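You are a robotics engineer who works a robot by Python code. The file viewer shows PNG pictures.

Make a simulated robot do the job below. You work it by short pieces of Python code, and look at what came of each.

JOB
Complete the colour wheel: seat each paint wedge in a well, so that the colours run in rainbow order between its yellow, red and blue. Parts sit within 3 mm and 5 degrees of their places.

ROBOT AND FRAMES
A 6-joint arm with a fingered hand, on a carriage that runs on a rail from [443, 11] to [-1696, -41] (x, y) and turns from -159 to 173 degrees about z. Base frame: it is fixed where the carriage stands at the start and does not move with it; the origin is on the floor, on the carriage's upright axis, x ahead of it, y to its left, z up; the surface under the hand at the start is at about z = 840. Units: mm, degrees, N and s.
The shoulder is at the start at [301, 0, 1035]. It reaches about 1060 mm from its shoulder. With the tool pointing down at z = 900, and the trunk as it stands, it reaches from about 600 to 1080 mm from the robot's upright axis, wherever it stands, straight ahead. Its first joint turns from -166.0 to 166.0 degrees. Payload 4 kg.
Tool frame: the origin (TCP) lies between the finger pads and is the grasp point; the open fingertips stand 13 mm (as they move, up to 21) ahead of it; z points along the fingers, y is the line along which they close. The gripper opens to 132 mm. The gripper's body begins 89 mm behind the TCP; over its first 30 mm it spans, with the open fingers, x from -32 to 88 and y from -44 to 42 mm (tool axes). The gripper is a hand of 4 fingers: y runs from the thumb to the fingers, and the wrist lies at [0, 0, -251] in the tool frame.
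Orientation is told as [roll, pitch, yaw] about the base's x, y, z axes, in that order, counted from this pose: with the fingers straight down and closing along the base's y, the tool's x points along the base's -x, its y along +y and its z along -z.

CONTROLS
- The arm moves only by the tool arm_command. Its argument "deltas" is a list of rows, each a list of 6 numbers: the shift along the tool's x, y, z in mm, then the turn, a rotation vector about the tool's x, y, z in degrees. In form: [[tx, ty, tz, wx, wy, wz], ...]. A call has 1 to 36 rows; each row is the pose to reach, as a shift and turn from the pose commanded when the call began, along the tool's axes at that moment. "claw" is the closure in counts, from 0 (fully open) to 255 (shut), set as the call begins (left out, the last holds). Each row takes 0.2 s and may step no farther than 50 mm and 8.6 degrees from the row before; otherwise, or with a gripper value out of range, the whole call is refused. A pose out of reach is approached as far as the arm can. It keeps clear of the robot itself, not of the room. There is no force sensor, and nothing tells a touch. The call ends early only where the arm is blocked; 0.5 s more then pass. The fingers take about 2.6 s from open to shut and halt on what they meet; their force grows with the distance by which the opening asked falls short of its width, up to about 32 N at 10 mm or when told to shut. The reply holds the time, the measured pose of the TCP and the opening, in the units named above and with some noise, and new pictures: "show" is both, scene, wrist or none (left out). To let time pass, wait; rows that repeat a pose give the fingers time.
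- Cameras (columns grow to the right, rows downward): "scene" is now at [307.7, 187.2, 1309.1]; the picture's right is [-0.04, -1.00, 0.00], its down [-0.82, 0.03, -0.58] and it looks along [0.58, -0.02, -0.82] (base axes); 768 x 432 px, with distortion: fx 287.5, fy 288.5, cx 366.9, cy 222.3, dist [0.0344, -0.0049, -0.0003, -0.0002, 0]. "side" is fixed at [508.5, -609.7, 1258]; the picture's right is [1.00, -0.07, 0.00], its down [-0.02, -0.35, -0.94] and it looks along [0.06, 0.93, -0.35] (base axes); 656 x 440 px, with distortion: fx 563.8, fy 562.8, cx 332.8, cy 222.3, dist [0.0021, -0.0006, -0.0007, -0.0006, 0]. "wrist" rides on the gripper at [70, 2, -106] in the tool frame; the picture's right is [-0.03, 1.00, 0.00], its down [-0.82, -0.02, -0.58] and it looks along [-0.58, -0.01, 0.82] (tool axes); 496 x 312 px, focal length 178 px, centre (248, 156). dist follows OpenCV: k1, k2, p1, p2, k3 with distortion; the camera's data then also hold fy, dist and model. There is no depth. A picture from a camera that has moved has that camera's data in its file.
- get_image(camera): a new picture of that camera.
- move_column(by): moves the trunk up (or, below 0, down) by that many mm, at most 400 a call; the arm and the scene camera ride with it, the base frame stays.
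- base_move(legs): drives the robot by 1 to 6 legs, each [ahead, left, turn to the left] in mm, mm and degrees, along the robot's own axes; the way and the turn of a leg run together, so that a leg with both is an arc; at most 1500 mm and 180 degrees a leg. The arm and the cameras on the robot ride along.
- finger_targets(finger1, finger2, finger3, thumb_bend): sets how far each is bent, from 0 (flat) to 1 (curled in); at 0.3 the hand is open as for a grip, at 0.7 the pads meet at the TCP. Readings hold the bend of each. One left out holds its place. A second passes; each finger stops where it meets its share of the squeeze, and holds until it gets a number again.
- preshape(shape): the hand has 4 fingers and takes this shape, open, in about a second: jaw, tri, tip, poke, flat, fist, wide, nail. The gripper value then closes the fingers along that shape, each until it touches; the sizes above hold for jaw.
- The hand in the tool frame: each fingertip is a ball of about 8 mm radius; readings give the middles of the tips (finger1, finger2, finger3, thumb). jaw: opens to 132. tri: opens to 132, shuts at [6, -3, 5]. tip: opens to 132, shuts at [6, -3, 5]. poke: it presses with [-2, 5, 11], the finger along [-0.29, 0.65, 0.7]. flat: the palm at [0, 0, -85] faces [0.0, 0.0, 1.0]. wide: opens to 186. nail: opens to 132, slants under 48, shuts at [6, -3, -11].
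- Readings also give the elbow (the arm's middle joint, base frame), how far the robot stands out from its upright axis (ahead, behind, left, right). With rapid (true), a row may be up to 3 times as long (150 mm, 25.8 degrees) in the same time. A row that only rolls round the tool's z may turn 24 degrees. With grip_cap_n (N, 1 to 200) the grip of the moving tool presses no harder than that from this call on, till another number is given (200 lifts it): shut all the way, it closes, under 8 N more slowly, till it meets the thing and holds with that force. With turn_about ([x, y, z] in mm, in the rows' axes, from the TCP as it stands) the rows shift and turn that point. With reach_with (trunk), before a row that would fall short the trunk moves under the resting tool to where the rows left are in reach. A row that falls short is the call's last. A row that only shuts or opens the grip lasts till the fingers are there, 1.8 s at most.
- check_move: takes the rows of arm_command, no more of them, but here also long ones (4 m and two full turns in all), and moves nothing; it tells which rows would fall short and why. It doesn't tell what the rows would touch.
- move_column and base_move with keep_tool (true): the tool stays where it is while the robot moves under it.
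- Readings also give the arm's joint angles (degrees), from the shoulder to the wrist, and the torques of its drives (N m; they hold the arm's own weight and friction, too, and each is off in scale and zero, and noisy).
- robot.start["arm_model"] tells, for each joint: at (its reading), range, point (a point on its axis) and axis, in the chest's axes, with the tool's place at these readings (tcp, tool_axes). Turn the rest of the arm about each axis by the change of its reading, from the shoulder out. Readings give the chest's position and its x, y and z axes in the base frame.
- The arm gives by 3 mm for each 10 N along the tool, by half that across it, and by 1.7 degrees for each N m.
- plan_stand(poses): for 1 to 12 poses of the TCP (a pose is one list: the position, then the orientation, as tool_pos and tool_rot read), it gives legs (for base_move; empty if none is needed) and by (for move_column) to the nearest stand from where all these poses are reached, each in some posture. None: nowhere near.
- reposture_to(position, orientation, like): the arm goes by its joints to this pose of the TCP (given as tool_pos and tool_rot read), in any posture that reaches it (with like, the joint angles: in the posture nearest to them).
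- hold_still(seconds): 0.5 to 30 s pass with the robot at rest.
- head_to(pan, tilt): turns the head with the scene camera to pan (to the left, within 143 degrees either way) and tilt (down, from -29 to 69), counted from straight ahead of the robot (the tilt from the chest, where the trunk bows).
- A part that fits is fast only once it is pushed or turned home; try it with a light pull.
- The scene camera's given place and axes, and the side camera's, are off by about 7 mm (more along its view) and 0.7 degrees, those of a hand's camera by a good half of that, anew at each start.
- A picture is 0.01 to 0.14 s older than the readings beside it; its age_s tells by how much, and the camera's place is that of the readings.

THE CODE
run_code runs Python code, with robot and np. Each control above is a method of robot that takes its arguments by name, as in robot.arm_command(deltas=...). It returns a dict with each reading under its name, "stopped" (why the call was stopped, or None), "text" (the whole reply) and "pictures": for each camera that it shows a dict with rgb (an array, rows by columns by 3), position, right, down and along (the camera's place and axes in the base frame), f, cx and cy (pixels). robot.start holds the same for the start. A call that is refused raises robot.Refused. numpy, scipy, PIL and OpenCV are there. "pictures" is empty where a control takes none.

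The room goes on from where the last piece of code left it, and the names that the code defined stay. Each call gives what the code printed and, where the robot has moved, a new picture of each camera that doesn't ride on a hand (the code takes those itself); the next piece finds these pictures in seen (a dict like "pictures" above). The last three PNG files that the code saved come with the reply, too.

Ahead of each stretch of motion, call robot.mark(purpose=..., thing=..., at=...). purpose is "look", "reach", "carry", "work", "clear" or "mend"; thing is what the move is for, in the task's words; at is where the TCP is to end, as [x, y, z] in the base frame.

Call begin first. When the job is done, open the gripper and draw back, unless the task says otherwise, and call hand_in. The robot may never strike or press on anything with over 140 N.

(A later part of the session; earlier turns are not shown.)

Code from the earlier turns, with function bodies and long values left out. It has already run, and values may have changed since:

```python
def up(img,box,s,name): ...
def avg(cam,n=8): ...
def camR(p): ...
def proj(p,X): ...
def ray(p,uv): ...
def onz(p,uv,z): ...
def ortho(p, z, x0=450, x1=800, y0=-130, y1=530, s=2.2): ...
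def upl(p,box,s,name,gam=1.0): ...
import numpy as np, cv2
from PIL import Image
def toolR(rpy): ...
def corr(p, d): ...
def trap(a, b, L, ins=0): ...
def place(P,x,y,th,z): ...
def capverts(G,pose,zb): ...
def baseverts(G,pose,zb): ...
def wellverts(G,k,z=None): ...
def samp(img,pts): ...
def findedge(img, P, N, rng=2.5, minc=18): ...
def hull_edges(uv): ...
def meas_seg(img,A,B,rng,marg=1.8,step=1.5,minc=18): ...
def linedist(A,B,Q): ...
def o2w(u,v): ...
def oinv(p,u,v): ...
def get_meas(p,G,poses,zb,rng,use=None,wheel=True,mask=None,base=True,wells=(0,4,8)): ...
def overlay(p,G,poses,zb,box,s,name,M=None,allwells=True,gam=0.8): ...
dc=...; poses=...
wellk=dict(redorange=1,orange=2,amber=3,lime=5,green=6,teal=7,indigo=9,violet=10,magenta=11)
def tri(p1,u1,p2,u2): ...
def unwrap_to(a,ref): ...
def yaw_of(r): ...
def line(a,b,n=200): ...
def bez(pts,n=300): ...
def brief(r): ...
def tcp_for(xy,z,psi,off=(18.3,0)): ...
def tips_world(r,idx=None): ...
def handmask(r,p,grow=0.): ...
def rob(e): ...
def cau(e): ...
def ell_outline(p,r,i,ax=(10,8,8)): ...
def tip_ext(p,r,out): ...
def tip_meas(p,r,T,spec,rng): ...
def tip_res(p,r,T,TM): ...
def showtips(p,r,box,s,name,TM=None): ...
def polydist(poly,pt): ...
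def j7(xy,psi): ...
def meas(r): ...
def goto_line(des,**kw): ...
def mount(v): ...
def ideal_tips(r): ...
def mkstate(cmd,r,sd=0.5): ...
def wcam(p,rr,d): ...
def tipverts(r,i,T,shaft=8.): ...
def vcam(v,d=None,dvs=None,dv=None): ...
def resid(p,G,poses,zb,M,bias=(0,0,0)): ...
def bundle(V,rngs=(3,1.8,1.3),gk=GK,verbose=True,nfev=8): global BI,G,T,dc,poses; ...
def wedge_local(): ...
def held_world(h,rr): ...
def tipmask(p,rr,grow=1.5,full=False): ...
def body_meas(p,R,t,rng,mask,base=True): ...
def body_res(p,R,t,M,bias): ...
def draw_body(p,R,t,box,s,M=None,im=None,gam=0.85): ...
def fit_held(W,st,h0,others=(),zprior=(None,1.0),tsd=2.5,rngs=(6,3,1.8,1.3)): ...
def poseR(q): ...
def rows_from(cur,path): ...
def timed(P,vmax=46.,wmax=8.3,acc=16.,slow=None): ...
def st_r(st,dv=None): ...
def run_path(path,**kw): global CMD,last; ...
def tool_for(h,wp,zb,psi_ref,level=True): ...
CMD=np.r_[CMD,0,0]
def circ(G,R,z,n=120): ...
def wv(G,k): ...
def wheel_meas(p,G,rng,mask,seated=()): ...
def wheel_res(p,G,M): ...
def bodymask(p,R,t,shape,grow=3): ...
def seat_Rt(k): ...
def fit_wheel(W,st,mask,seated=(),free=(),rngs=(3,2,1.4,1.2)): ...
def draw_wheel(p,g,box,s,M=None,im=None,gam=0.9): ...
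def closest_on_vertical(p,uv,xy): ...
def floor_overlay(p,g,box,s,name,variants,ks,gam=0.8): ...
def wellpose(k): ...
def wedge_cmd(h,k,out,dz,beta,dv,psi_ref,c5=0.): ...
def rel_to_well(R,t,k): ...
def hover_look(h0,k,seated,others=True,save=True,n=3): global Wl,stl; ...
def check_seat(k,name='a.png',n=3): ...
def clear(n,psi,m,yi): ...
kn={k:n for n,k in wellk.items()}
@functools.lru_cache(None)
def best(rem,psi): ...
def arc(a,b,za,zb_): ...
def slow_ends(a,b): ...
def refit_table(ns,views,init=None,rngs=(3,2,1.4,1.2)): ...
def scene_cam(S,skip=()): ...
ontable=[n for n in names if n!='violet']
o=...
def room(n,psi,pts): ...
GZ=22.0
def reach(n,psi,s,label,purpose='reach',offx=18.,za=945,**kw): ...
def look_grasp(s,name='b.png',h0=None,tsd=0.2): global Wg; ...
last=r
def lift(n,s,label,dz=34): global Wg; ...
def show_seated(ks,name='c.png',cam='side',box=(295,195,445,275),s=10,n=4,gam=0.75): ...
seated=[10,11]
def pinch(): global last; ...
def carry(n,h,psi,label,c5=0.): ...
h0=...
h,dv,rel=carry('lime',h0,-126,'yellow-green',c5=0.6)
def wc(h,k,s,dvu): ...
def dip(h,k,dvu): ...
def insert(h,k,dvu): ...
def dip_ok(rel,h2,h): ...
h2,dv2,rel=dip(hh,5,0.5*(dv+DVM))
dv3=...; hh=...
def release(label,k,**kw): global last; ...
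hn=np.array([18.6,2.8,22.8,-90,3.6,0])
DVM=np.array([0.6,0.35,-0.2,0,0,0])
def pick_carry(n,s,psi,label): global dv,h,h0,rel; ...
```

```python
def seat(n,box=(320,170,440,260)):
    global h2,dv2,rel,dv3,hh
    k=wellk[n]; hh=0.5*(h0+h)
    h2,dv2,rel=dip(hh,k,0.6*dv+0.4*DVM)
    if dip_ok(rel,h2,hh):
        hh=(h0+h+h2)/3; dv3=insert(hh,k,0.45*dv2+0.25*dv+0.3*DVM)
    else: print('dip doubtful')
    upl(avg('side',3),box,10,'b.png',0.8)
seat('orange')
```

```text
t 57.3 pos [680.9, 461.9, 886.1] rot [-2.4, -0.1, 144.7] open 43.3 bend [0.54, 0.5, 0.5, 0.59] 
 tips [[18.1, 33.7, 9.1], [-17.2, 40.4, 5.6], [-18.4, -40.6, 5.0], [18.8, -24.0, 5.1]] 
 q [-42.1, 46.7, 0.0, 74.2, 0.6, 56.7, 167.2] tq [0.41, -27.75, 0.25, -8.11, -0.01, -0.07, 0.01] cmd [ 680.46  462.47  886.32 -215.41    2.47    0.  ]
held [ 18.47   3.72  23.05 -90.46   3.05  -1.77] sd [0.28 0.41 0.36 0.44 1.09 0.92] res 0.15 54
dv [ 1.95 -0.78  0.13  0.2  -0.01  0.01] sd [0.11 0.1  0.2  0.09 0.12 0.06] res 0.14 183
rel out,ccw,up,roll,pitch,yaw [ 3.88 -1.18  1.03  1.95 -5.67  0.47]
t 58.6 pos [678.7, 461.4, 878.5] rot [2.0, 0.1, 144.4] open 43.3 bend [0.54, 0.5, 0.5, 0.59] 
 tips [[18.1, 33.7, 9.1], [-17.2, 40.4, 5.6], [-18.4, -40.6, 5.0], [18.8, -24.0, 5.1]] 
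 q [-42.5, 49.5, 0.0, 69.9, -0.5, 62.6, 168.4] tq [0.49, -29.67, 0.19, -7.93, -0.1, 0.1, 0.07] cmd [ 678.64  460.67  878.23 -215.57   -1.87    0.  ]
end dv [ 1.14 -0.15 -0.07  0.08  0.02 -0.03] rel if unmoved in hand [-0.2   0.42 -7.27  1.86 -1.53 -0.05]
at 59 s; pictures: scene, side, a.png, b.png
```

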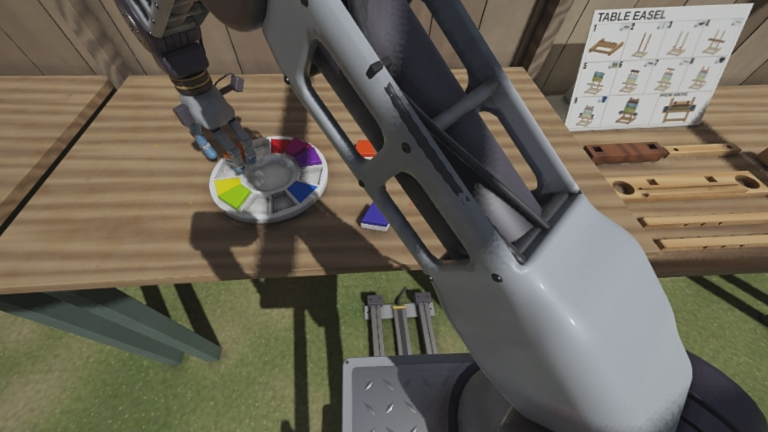

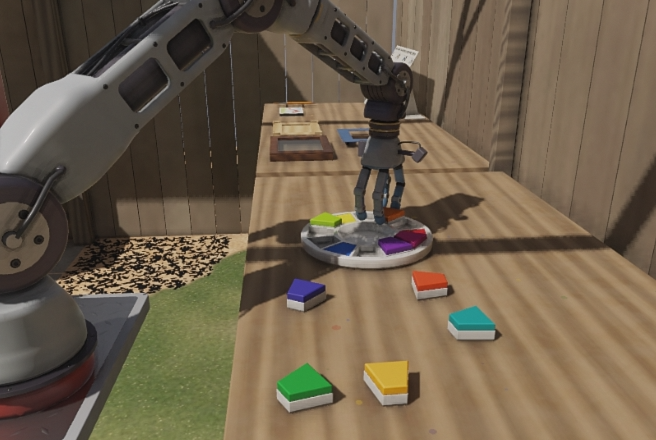

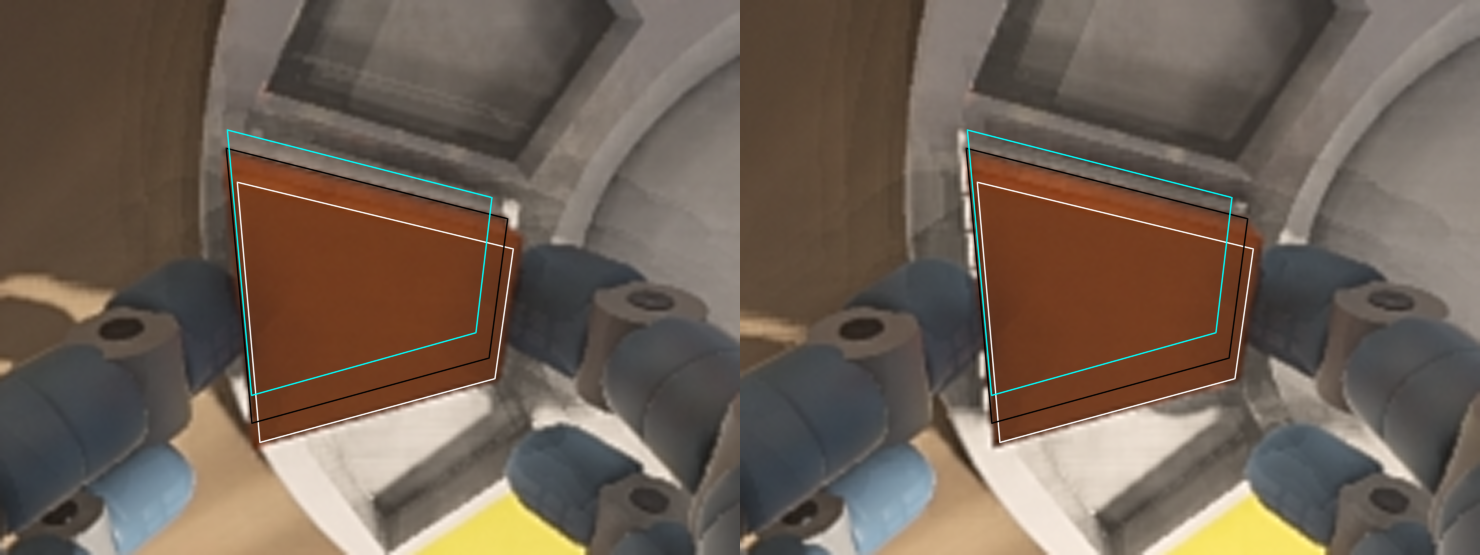

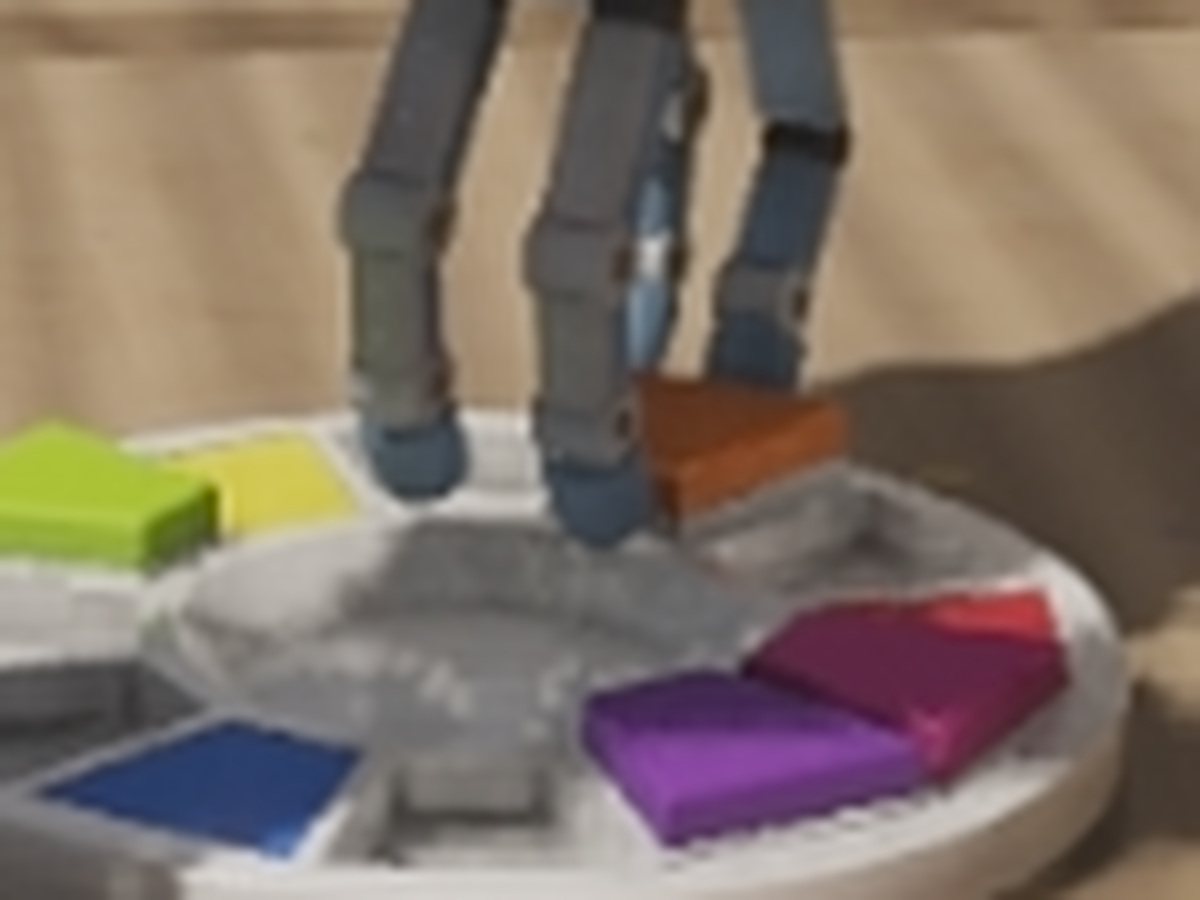

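```python
release('orange',2)
room('amber',poses['amber'][2]+90,[(0,41),(0,46),(0,-41),(0,-46),(-36,41),(-36,46),(-36,-41),(-36,-46)])
```

```text
t 59.7 pos [678.7, 461.3, 878.9] rot [2.0, 0.1, 144.4] open 67.3 bend [0.5, 0.5, 0.5, 0.5] 
 tips [[18.7, 40.8, 5.3], [-17.2, 40.4, 5.6], [-18.4, -40.6, 5.0], [18.9, -41.3, 4.8]] 
 q [-42.5, 49.5, 0.0, 69.9, -0.5, 62.5, 168.5] tq [0.33, -28.71, 0.31, -7.78, -0.02, 0.01, 0.03] cmd [ 678.64  460.67  878.23 -215.57   -1.87    0.  ]
dv [ 1.03 -0.36  0.33  0.06 -0.03 -0.06]
(0, 41) green 73.7
(0, 46) green 75.8
(0, -41) green 84.9
(0, -46) green 87.2
(-36, 41) green 42.9
(-36, 46) green 46.3
(-36, -41) green 53.0
(-36, -46) green 55.3
at 60 s; pictures: scene, side, a.png, c.png
```

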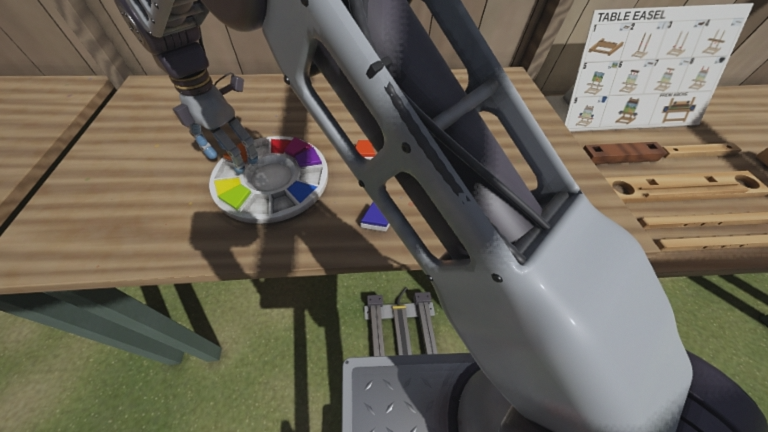

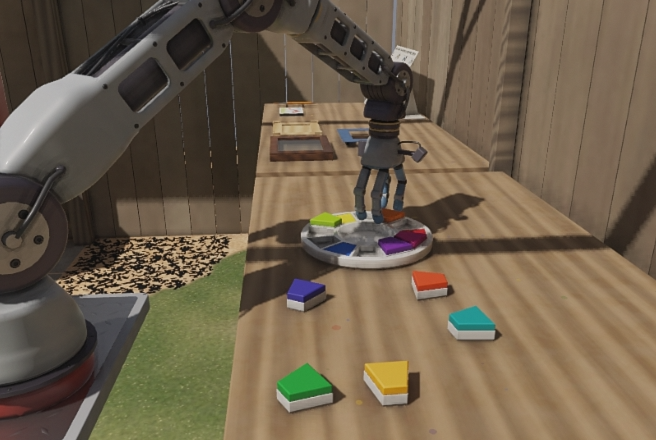

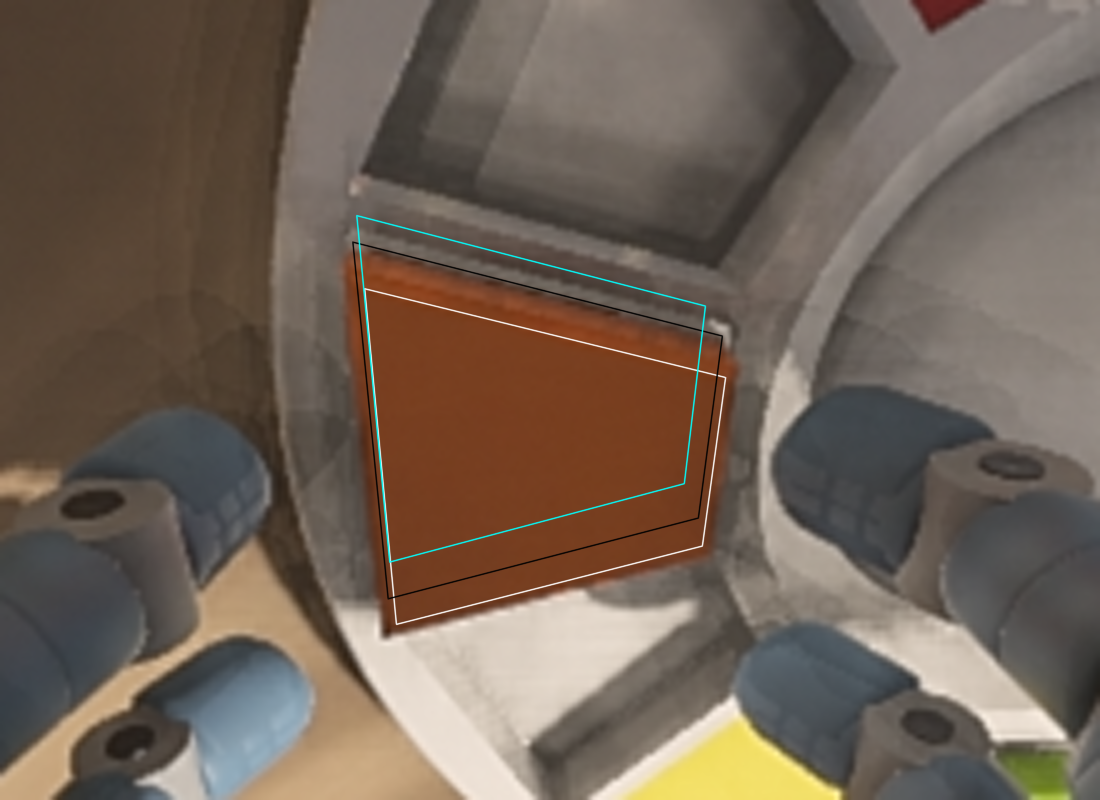

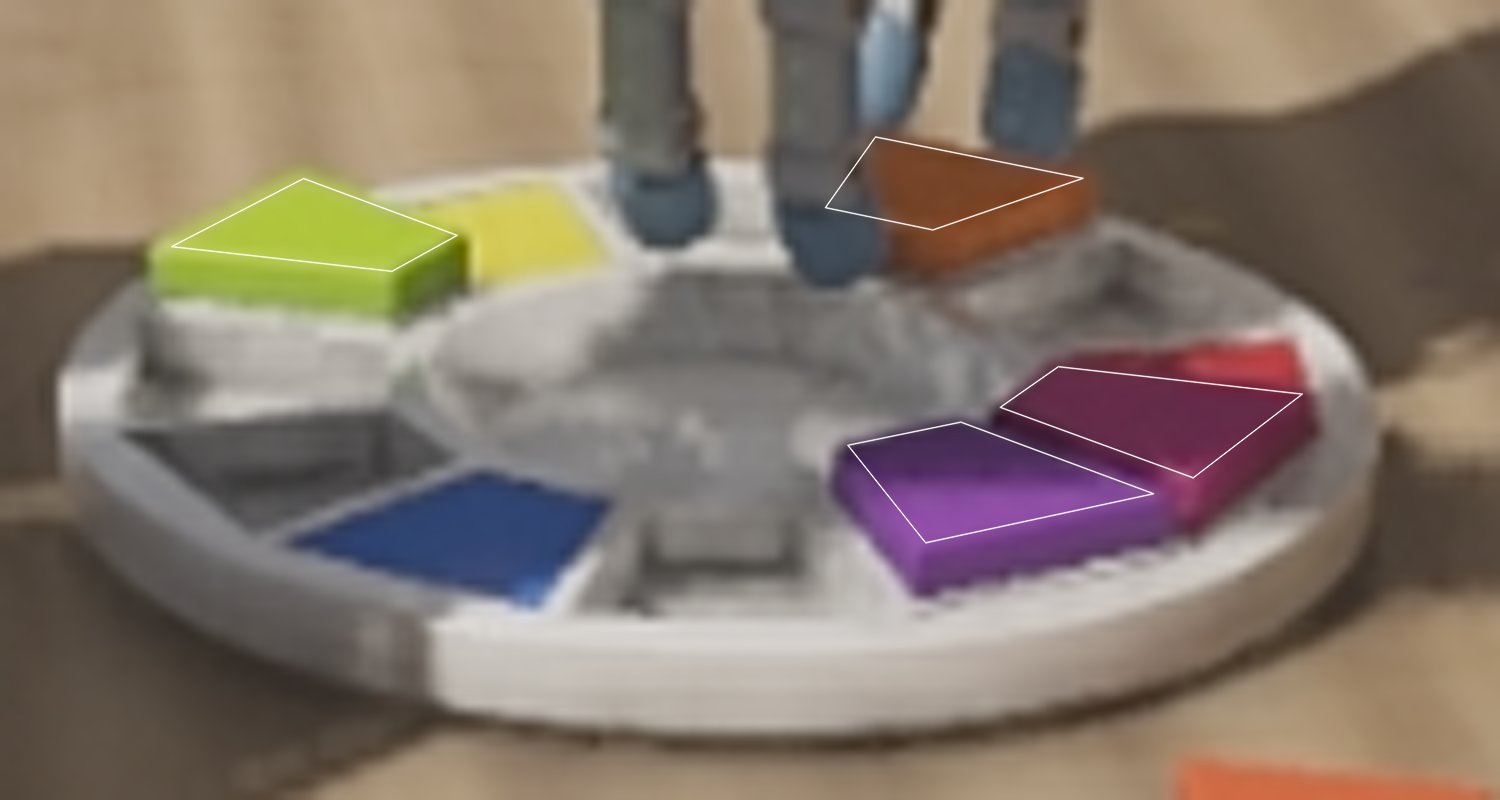

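```python
def grasp_ok(hg): return abs(hg[0]-18)<2.2 and abs(hg[1])<4 and abs(hg[2]-GZ)<1.6
hg=reach('amber',-177,90,'yellow-orange')
if grasp_ok(hg): pick_carry('amber',90,-186,'yellow-orange')
```

```text
16 every row is in reach
t 63.3 pos [592.8, -73.5, 867.2] rot [-0.3, 0.1, -176.9] open 66.9 bend [0.5, 0.5, 0.5, 0.5] 
 tips [[18.7, 40.8, 5.3], [-17.2, 40.4, 5.6], [-18.4, -40.6, 5.0], [18.9, -41.3, 4.8]] 
 q [9.8, 21.5, 0.0, 126.3, 0.3, 32.1, 77.0] tq [0.0, -16.66, 0.3, -5.62, -0.07, -0.11, 0.08] cmd [ 594.5   -72.41  865.74 -176.91    0.      0.  ]
in tool [ 18.16  -1.22  21.94 -90.01  -0.    -0.01] 0.18 60
pinch open 43.2 [17.9, 29.7, 7.7] [19.9, -27.6, 5.0]
t 65.6 pos [593.9, -71.3, 901.0] rot [-0.2, 0.1, -177.0] open 43.2 bend [0.55, 0.5, 0.5, 0.58] 
 tips [[17.5, 32.0, 8.6], [-17.2, 40.4, 5.6], [-18.4, -40.6, 5.0], [18.2, -26.3, 3.6]] 
 q [9.5, 17.7, 0.0, 125.0, 0.3, 37.2, 77.4] tq [0.11, -16.02, 0.21, -6.19, -0.04, 0.04, 0.07] cmd [ 594.5   -72.41  899.74 -176.91    0.      0.  ]
in tool [ 17.6    3.01  22.94 -90.22   3.03  -3.11] [0.26 0.49 0.42 0.46 1.46 0.83] 0.13 52
17 every row is in reach
t 69.5 pos [632.6, 470.3, 896.3] rot [-2.8, 1.7, 174.0] open 43.2 bend [0.55, 0.5, 0.5, 0.58] 
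 tips [[17.5, 32.0, 8.6], [-17.2, 40.4, 5.6], [-18.4, -40.6, 5.0], [18.2, -26.3, 3.6]] 
 q [-45.5, 41.8, 0.0, 82.4, 0.6, 52.6, 141.2] tq [0.99, -26.7, 0.14, -7.36, 0.07, -0.14, -0.02] cmd [ 632.62  470.25  894.87 -186.09    2.68    1.87]
held [ 18.06   2.33  22.73 -90.17   2.55  -3.34] sd [0.24 0.45 0.37 0.43 1.22 0.86] res 0.15 51
dv [ 0.36 -0.43 -0.21  0.17  0.12  0.1 ] sd [0.17 0.14 0.27 0.11 0.15 0.06] res 0.14 128
rel out,ccw,up,roll,pitch,yaw [ 3.97 -0.25 10.2   1.63 -5.39  0.26]
at 69 s; pictures: scene, side, b.png, a.png
```

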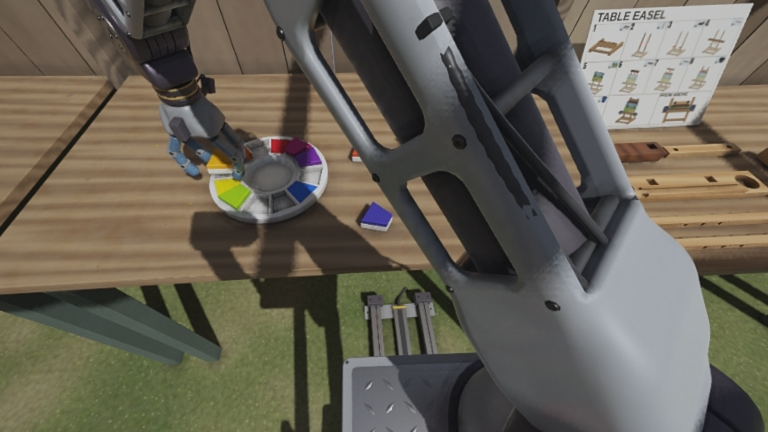

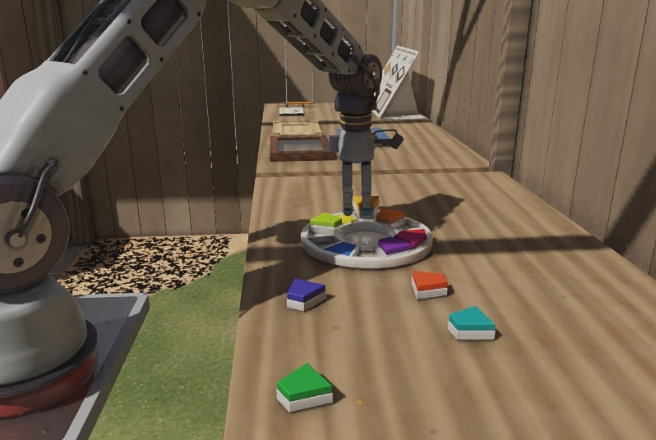

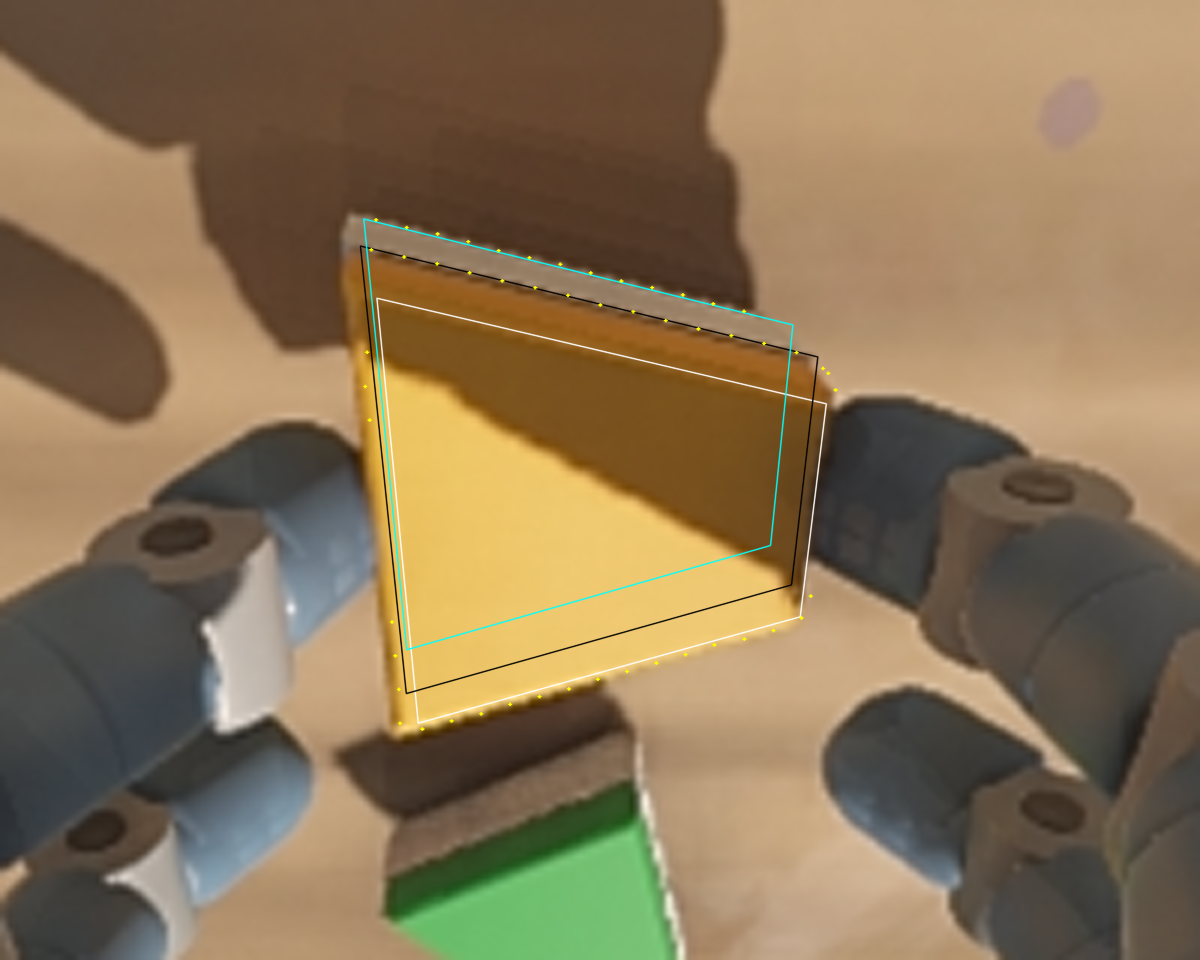

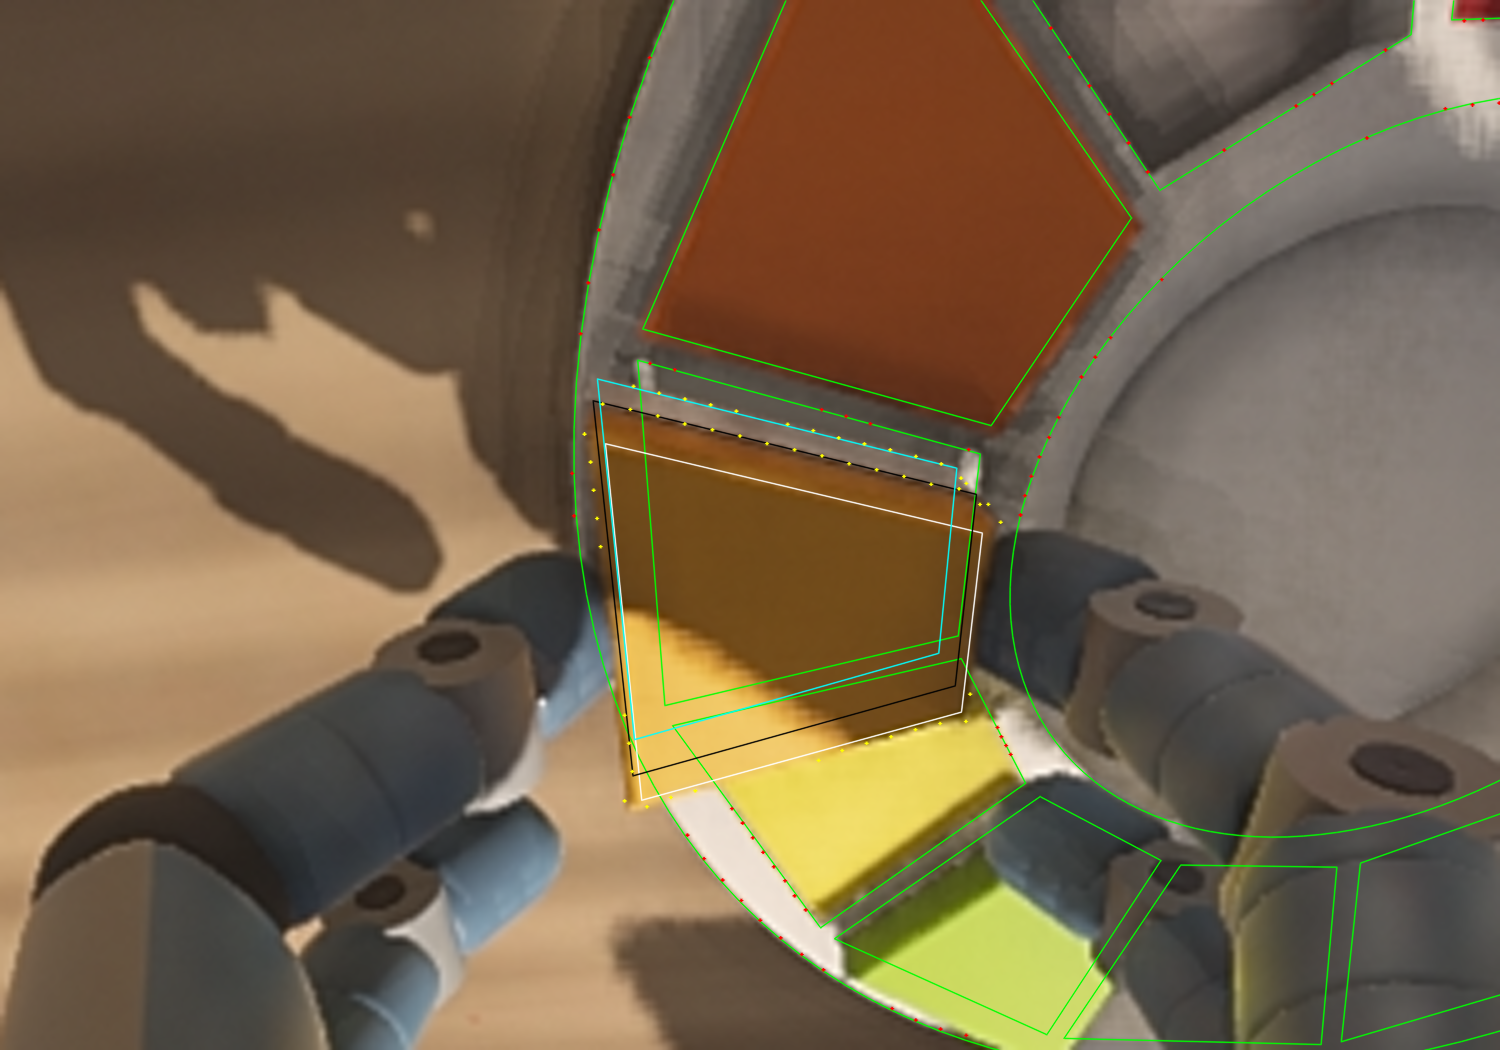

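```python
last=robot.finger_targets(finger2=0.56); brief(last)
if 41<np.linalg.norm(np.subtract(last['fingertips'][0],last['fingertips'][3]))-15<44.8:
    h0[1]=2.2; h0[4]=3.3; h0[5]=-1.5
    seat('amber',box=(300,170,420,260))
```

```text
t 70.8 pos [633.1, 470.5, 894.6] rot [-2.8, 1.7, 174.1] open 44.7 bend [0.59, 0.56, 0.5, 0.56] 
 tips [[17.7, 25.2, 8.0], [-18.0, 30.7, 5.1], [-18.4, -40.6, 5.0], [17.4, -34.4, 5.8]] 
 q [-45.5, 41.7, 0.0, 82.6, 0.6, 52.5, 141.2] tq [0.39, -26.59, 0.31, -7.7, 0.01, -0.12, 0.03] cmd [ 632.62  470.25  894.87 -186.09    2.68    1.87]
t 71.7 pos [632.0, 470.2, 886.9] rot [-2.8, 1.7, 174.1] open 44.1 bend [0.58, 0.56, 0.5, 0.55] 
 tips [[18.2, 26.2, 7.7], [-18.0, 30.7, 5.1], [-18.4, -40.6, 5.0], [18.0, -33.4, 4.5]] 
 q [-45.5, 42.3, 0.0, 82.9, 0.6, 51.5, 141.2] tq [-0.17, -25.16, 0.28, -6.81, 0.08, -0.27, 0.06] cmd [ 632.47  469.82  884.97 -186.17    3.07    1.87]
held [ 17.23  -3.13  22.52 -89.8    1.98  -4.43] sd [0.25 0.44 0.39 0.47 1.27 0.85] res 0.18 45
dv [ 0.87 -0.88  0.92 -0.06  0.06  0.16] sd [0.14 0.12 0.25 0.1  0.15 0.06] res 0.14 120
rel out,ccw,up,roll,pitch,yaw [ 8.63  0.13  1.92  2.63 -4.98  0.64]
dip doubtful
at 72 s; pictures: scene, side, a.png, b.png
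```

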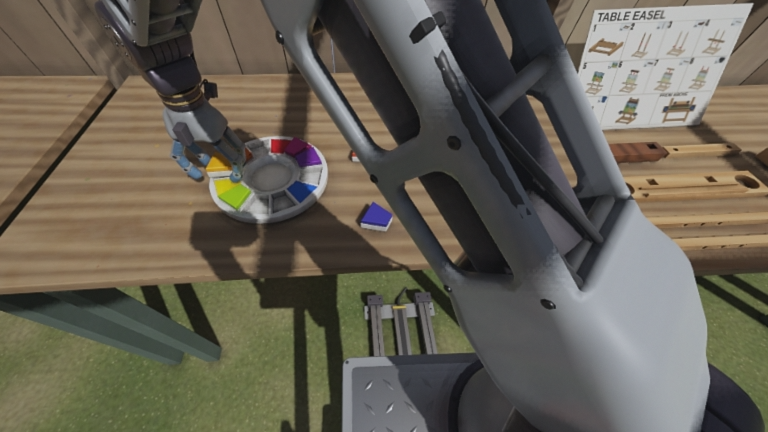

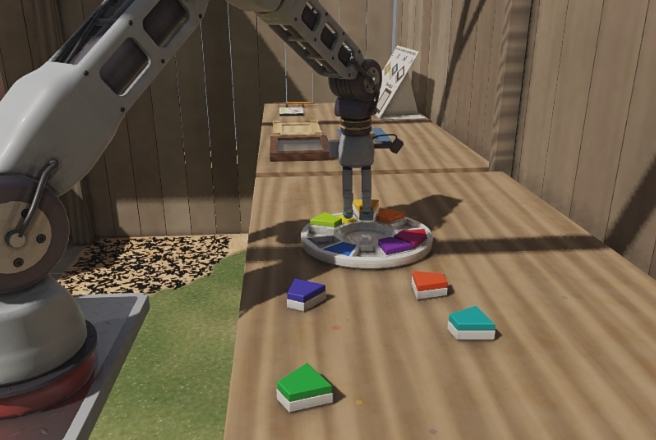

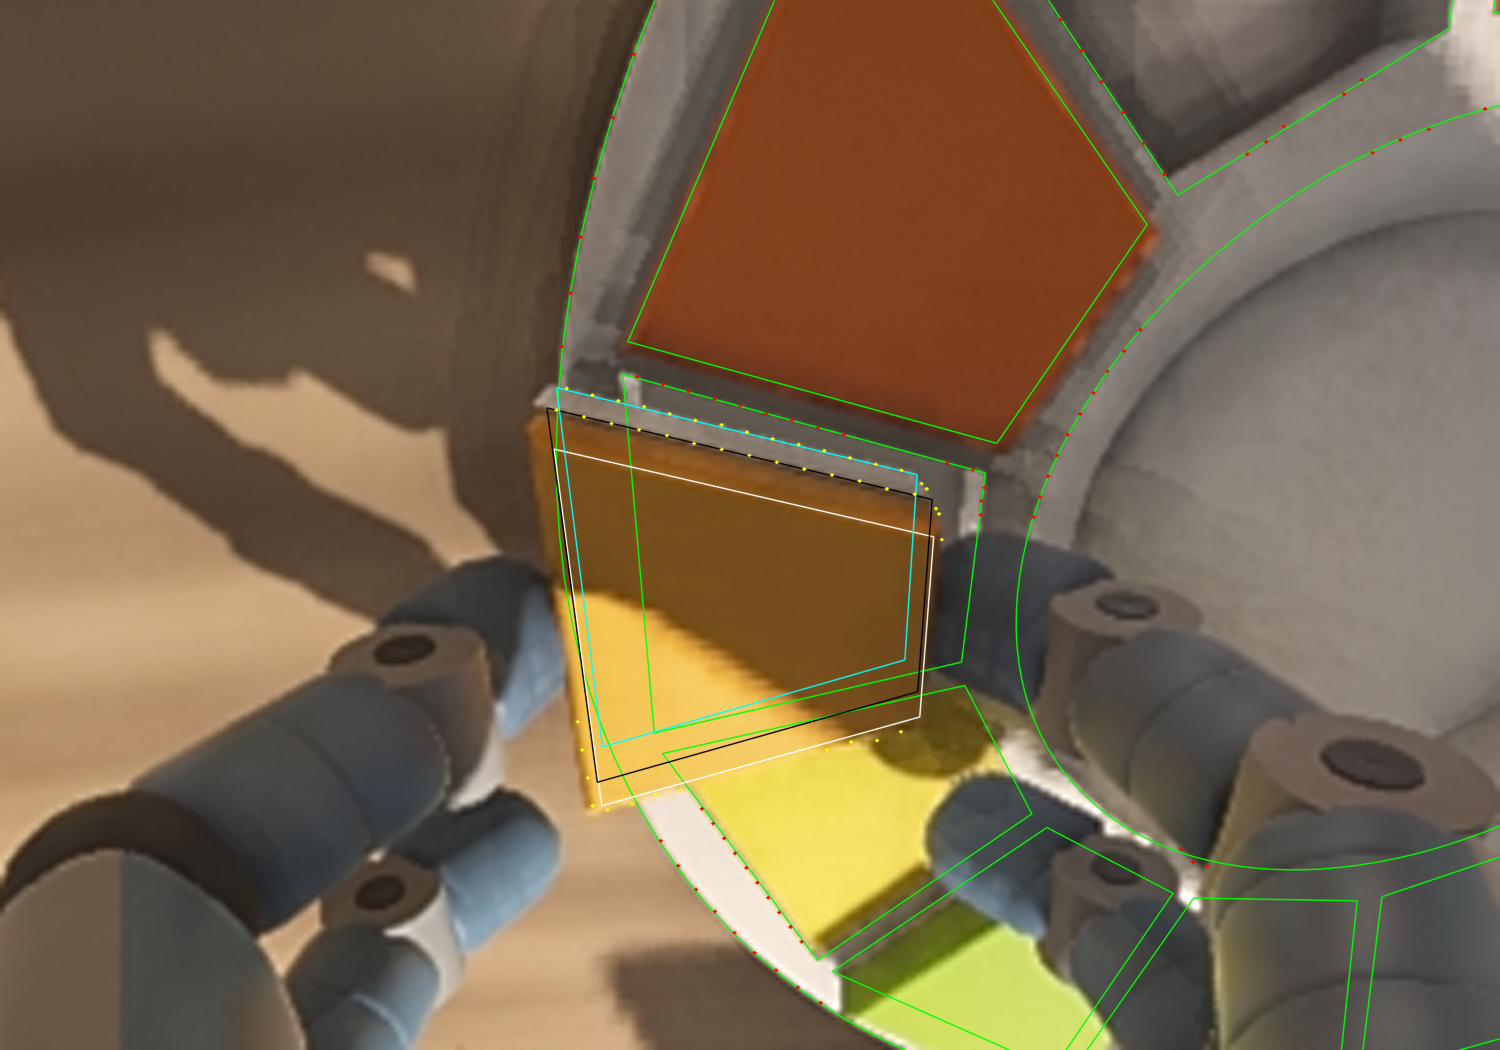

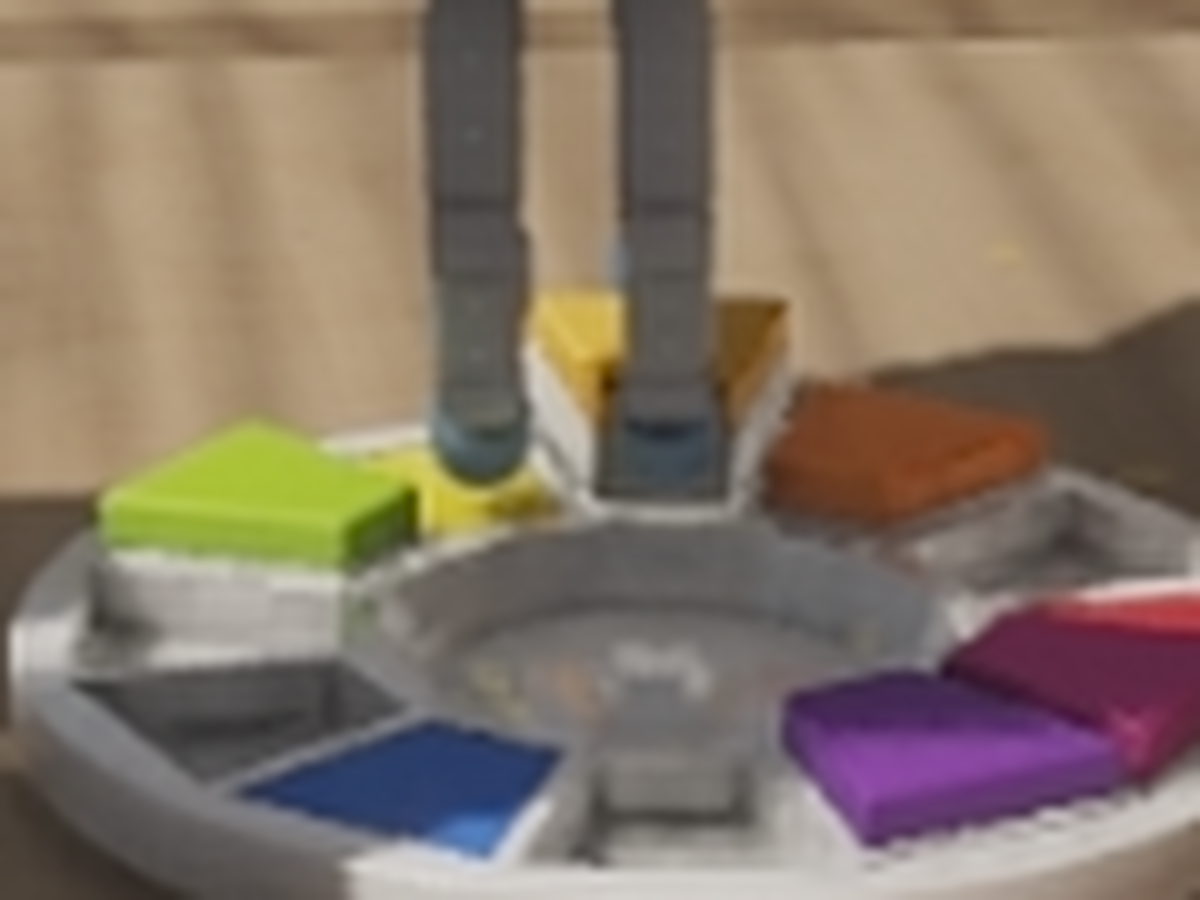

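```python
hA,dvA,rel=hover_look(np.array([17.5,-4.2,22.4,-90,0.5,-2]),3,seated)
print(robot.get_image(camera='wrist')['text'])
```

```text
held [ 17.5   -4.09  22.34 -89.68   2.21  -4.54] sd [0.22 0.39 0.38 0.37 1.19 0.83] res 0.2 50
dv [ 0.87 -0.88  0.93 -0.06  0.07  0.16] sd [0.13 0.12 0.25 0.1  0.15 0.06] res 0.14 121
rel out,ccw,up,roll,pitch,yaw [ 9.57 -0.12  2.16  2.73 -5.22  0.77]
taken
at 72 s; pictures: a.png
```

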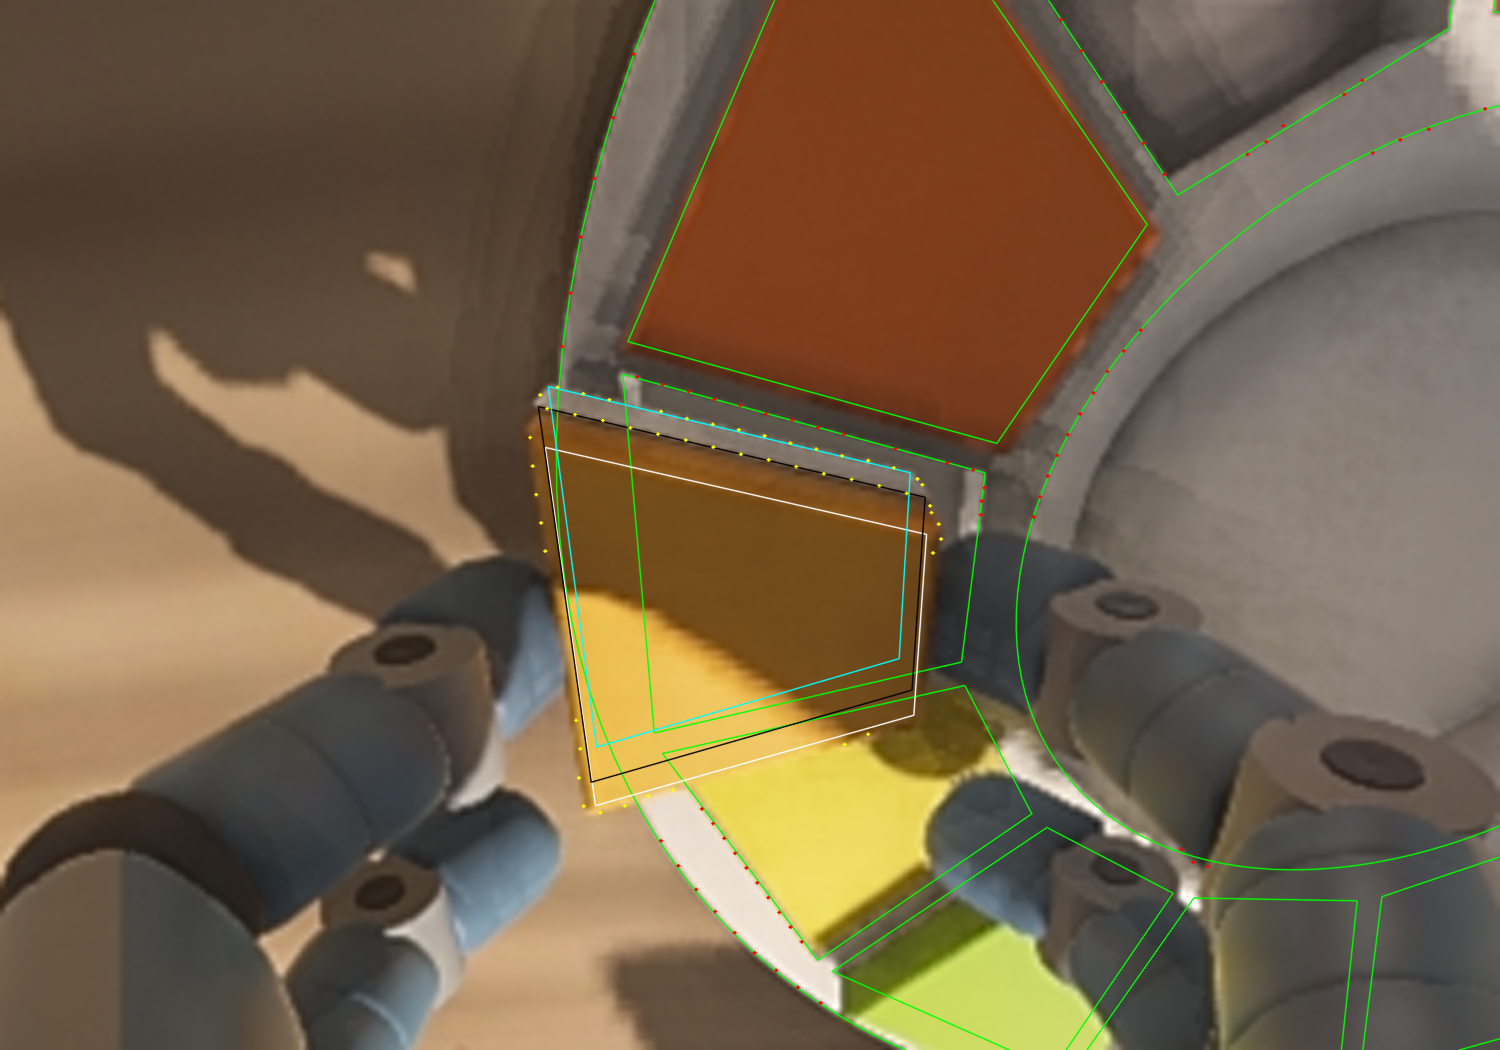

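```python
hh=hA.copy(); hh[4]=2.4
dvu=0.5*dvA+0.25*dv+0.25*DVM
r=run_path([wc(hh,3,s,dvu) for s in [(6.5,1.0,6),(3.8,0.1,6)]]); brief(r)
h2,dv2,rel=hover_look(hh,3,seated)
if dip_ok(rel,h2,hh) and abs(h2[1]-hh[1])<1.0:
    hh=0.5*(hh+h2); dv3=insert(hh,3,0.45*dv2+0.25*dvA+0.3*DVM)
upl(avg('side',3),(300,170,420,260),10,'b.png',0.8)
```

```text
t 72.6 pos [633.1, 464.5, 885.2] rot [-3.9, 1.8, 173.2] open 43.7 bend [0.58, 0.56, 0.5, 0.56] 
 tips [[18.0, 27.3, 8.0], [-18.0, 30.7, 5.1], [-18.4, -40.6, 5.0], [19.1, -32.0, 4.4]] 
 q [-44.9, 41.4, 0.0, 85.0, 1.3, 49.4, 140.9] tq [0.74, -23.58, 0.19, -6.73, -0.07, -0.22, 0.01] cmd [ 631.86  463.65  883.42 -186.73    3.6     1.87]
held [ 17.73  -3.38  22.02 -89.73   3.28  -4.2 ] sd [0.23 0.41 0.37 0.38 1.32 0.83] res 0.13 50
dv [ 1.18 -0.62  0.25  0.26  0.02 -0.09] sd [0.19 0.13 0.25 0.11 0.16 0.08] res 0.16 108
rel out,ccw,up,roll,pitch,yaw [ 3.   -0.76  0.29  2.34 -7.15 -0.06]
t 74.1 pos [632.5, 464.8, 877.6] rot [1.2, 2.2, 173.4] open 42.8 bend [0.56, 0.56, 0.5, 0.58] 
 tips [[17.8, 29.5, 7.8], [-18.0, 30.7, 5.1], [-18.4, -40.6, 5.0], [19.2, -29.3, 6.0]] 
 q [-46.3, 44.0, 0.0, 81.0, -2.9, 54.7, 144.7] tq [2.53, -24.46, 0.27, -4.87, -0.6, 0.89, 0.1] cmd [ 631.28  461.71  876.3  -186.6    -1.34    1.87]
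end dv [-1.99  1.48  0.3   0.21 -0.17  0.7 ] rel if unmoved in hand [ 1.52  3.08 -7.21  2.36 -1.72  0.7 ]
at 74 s; pictures: scene, side, a.png, b.png
```

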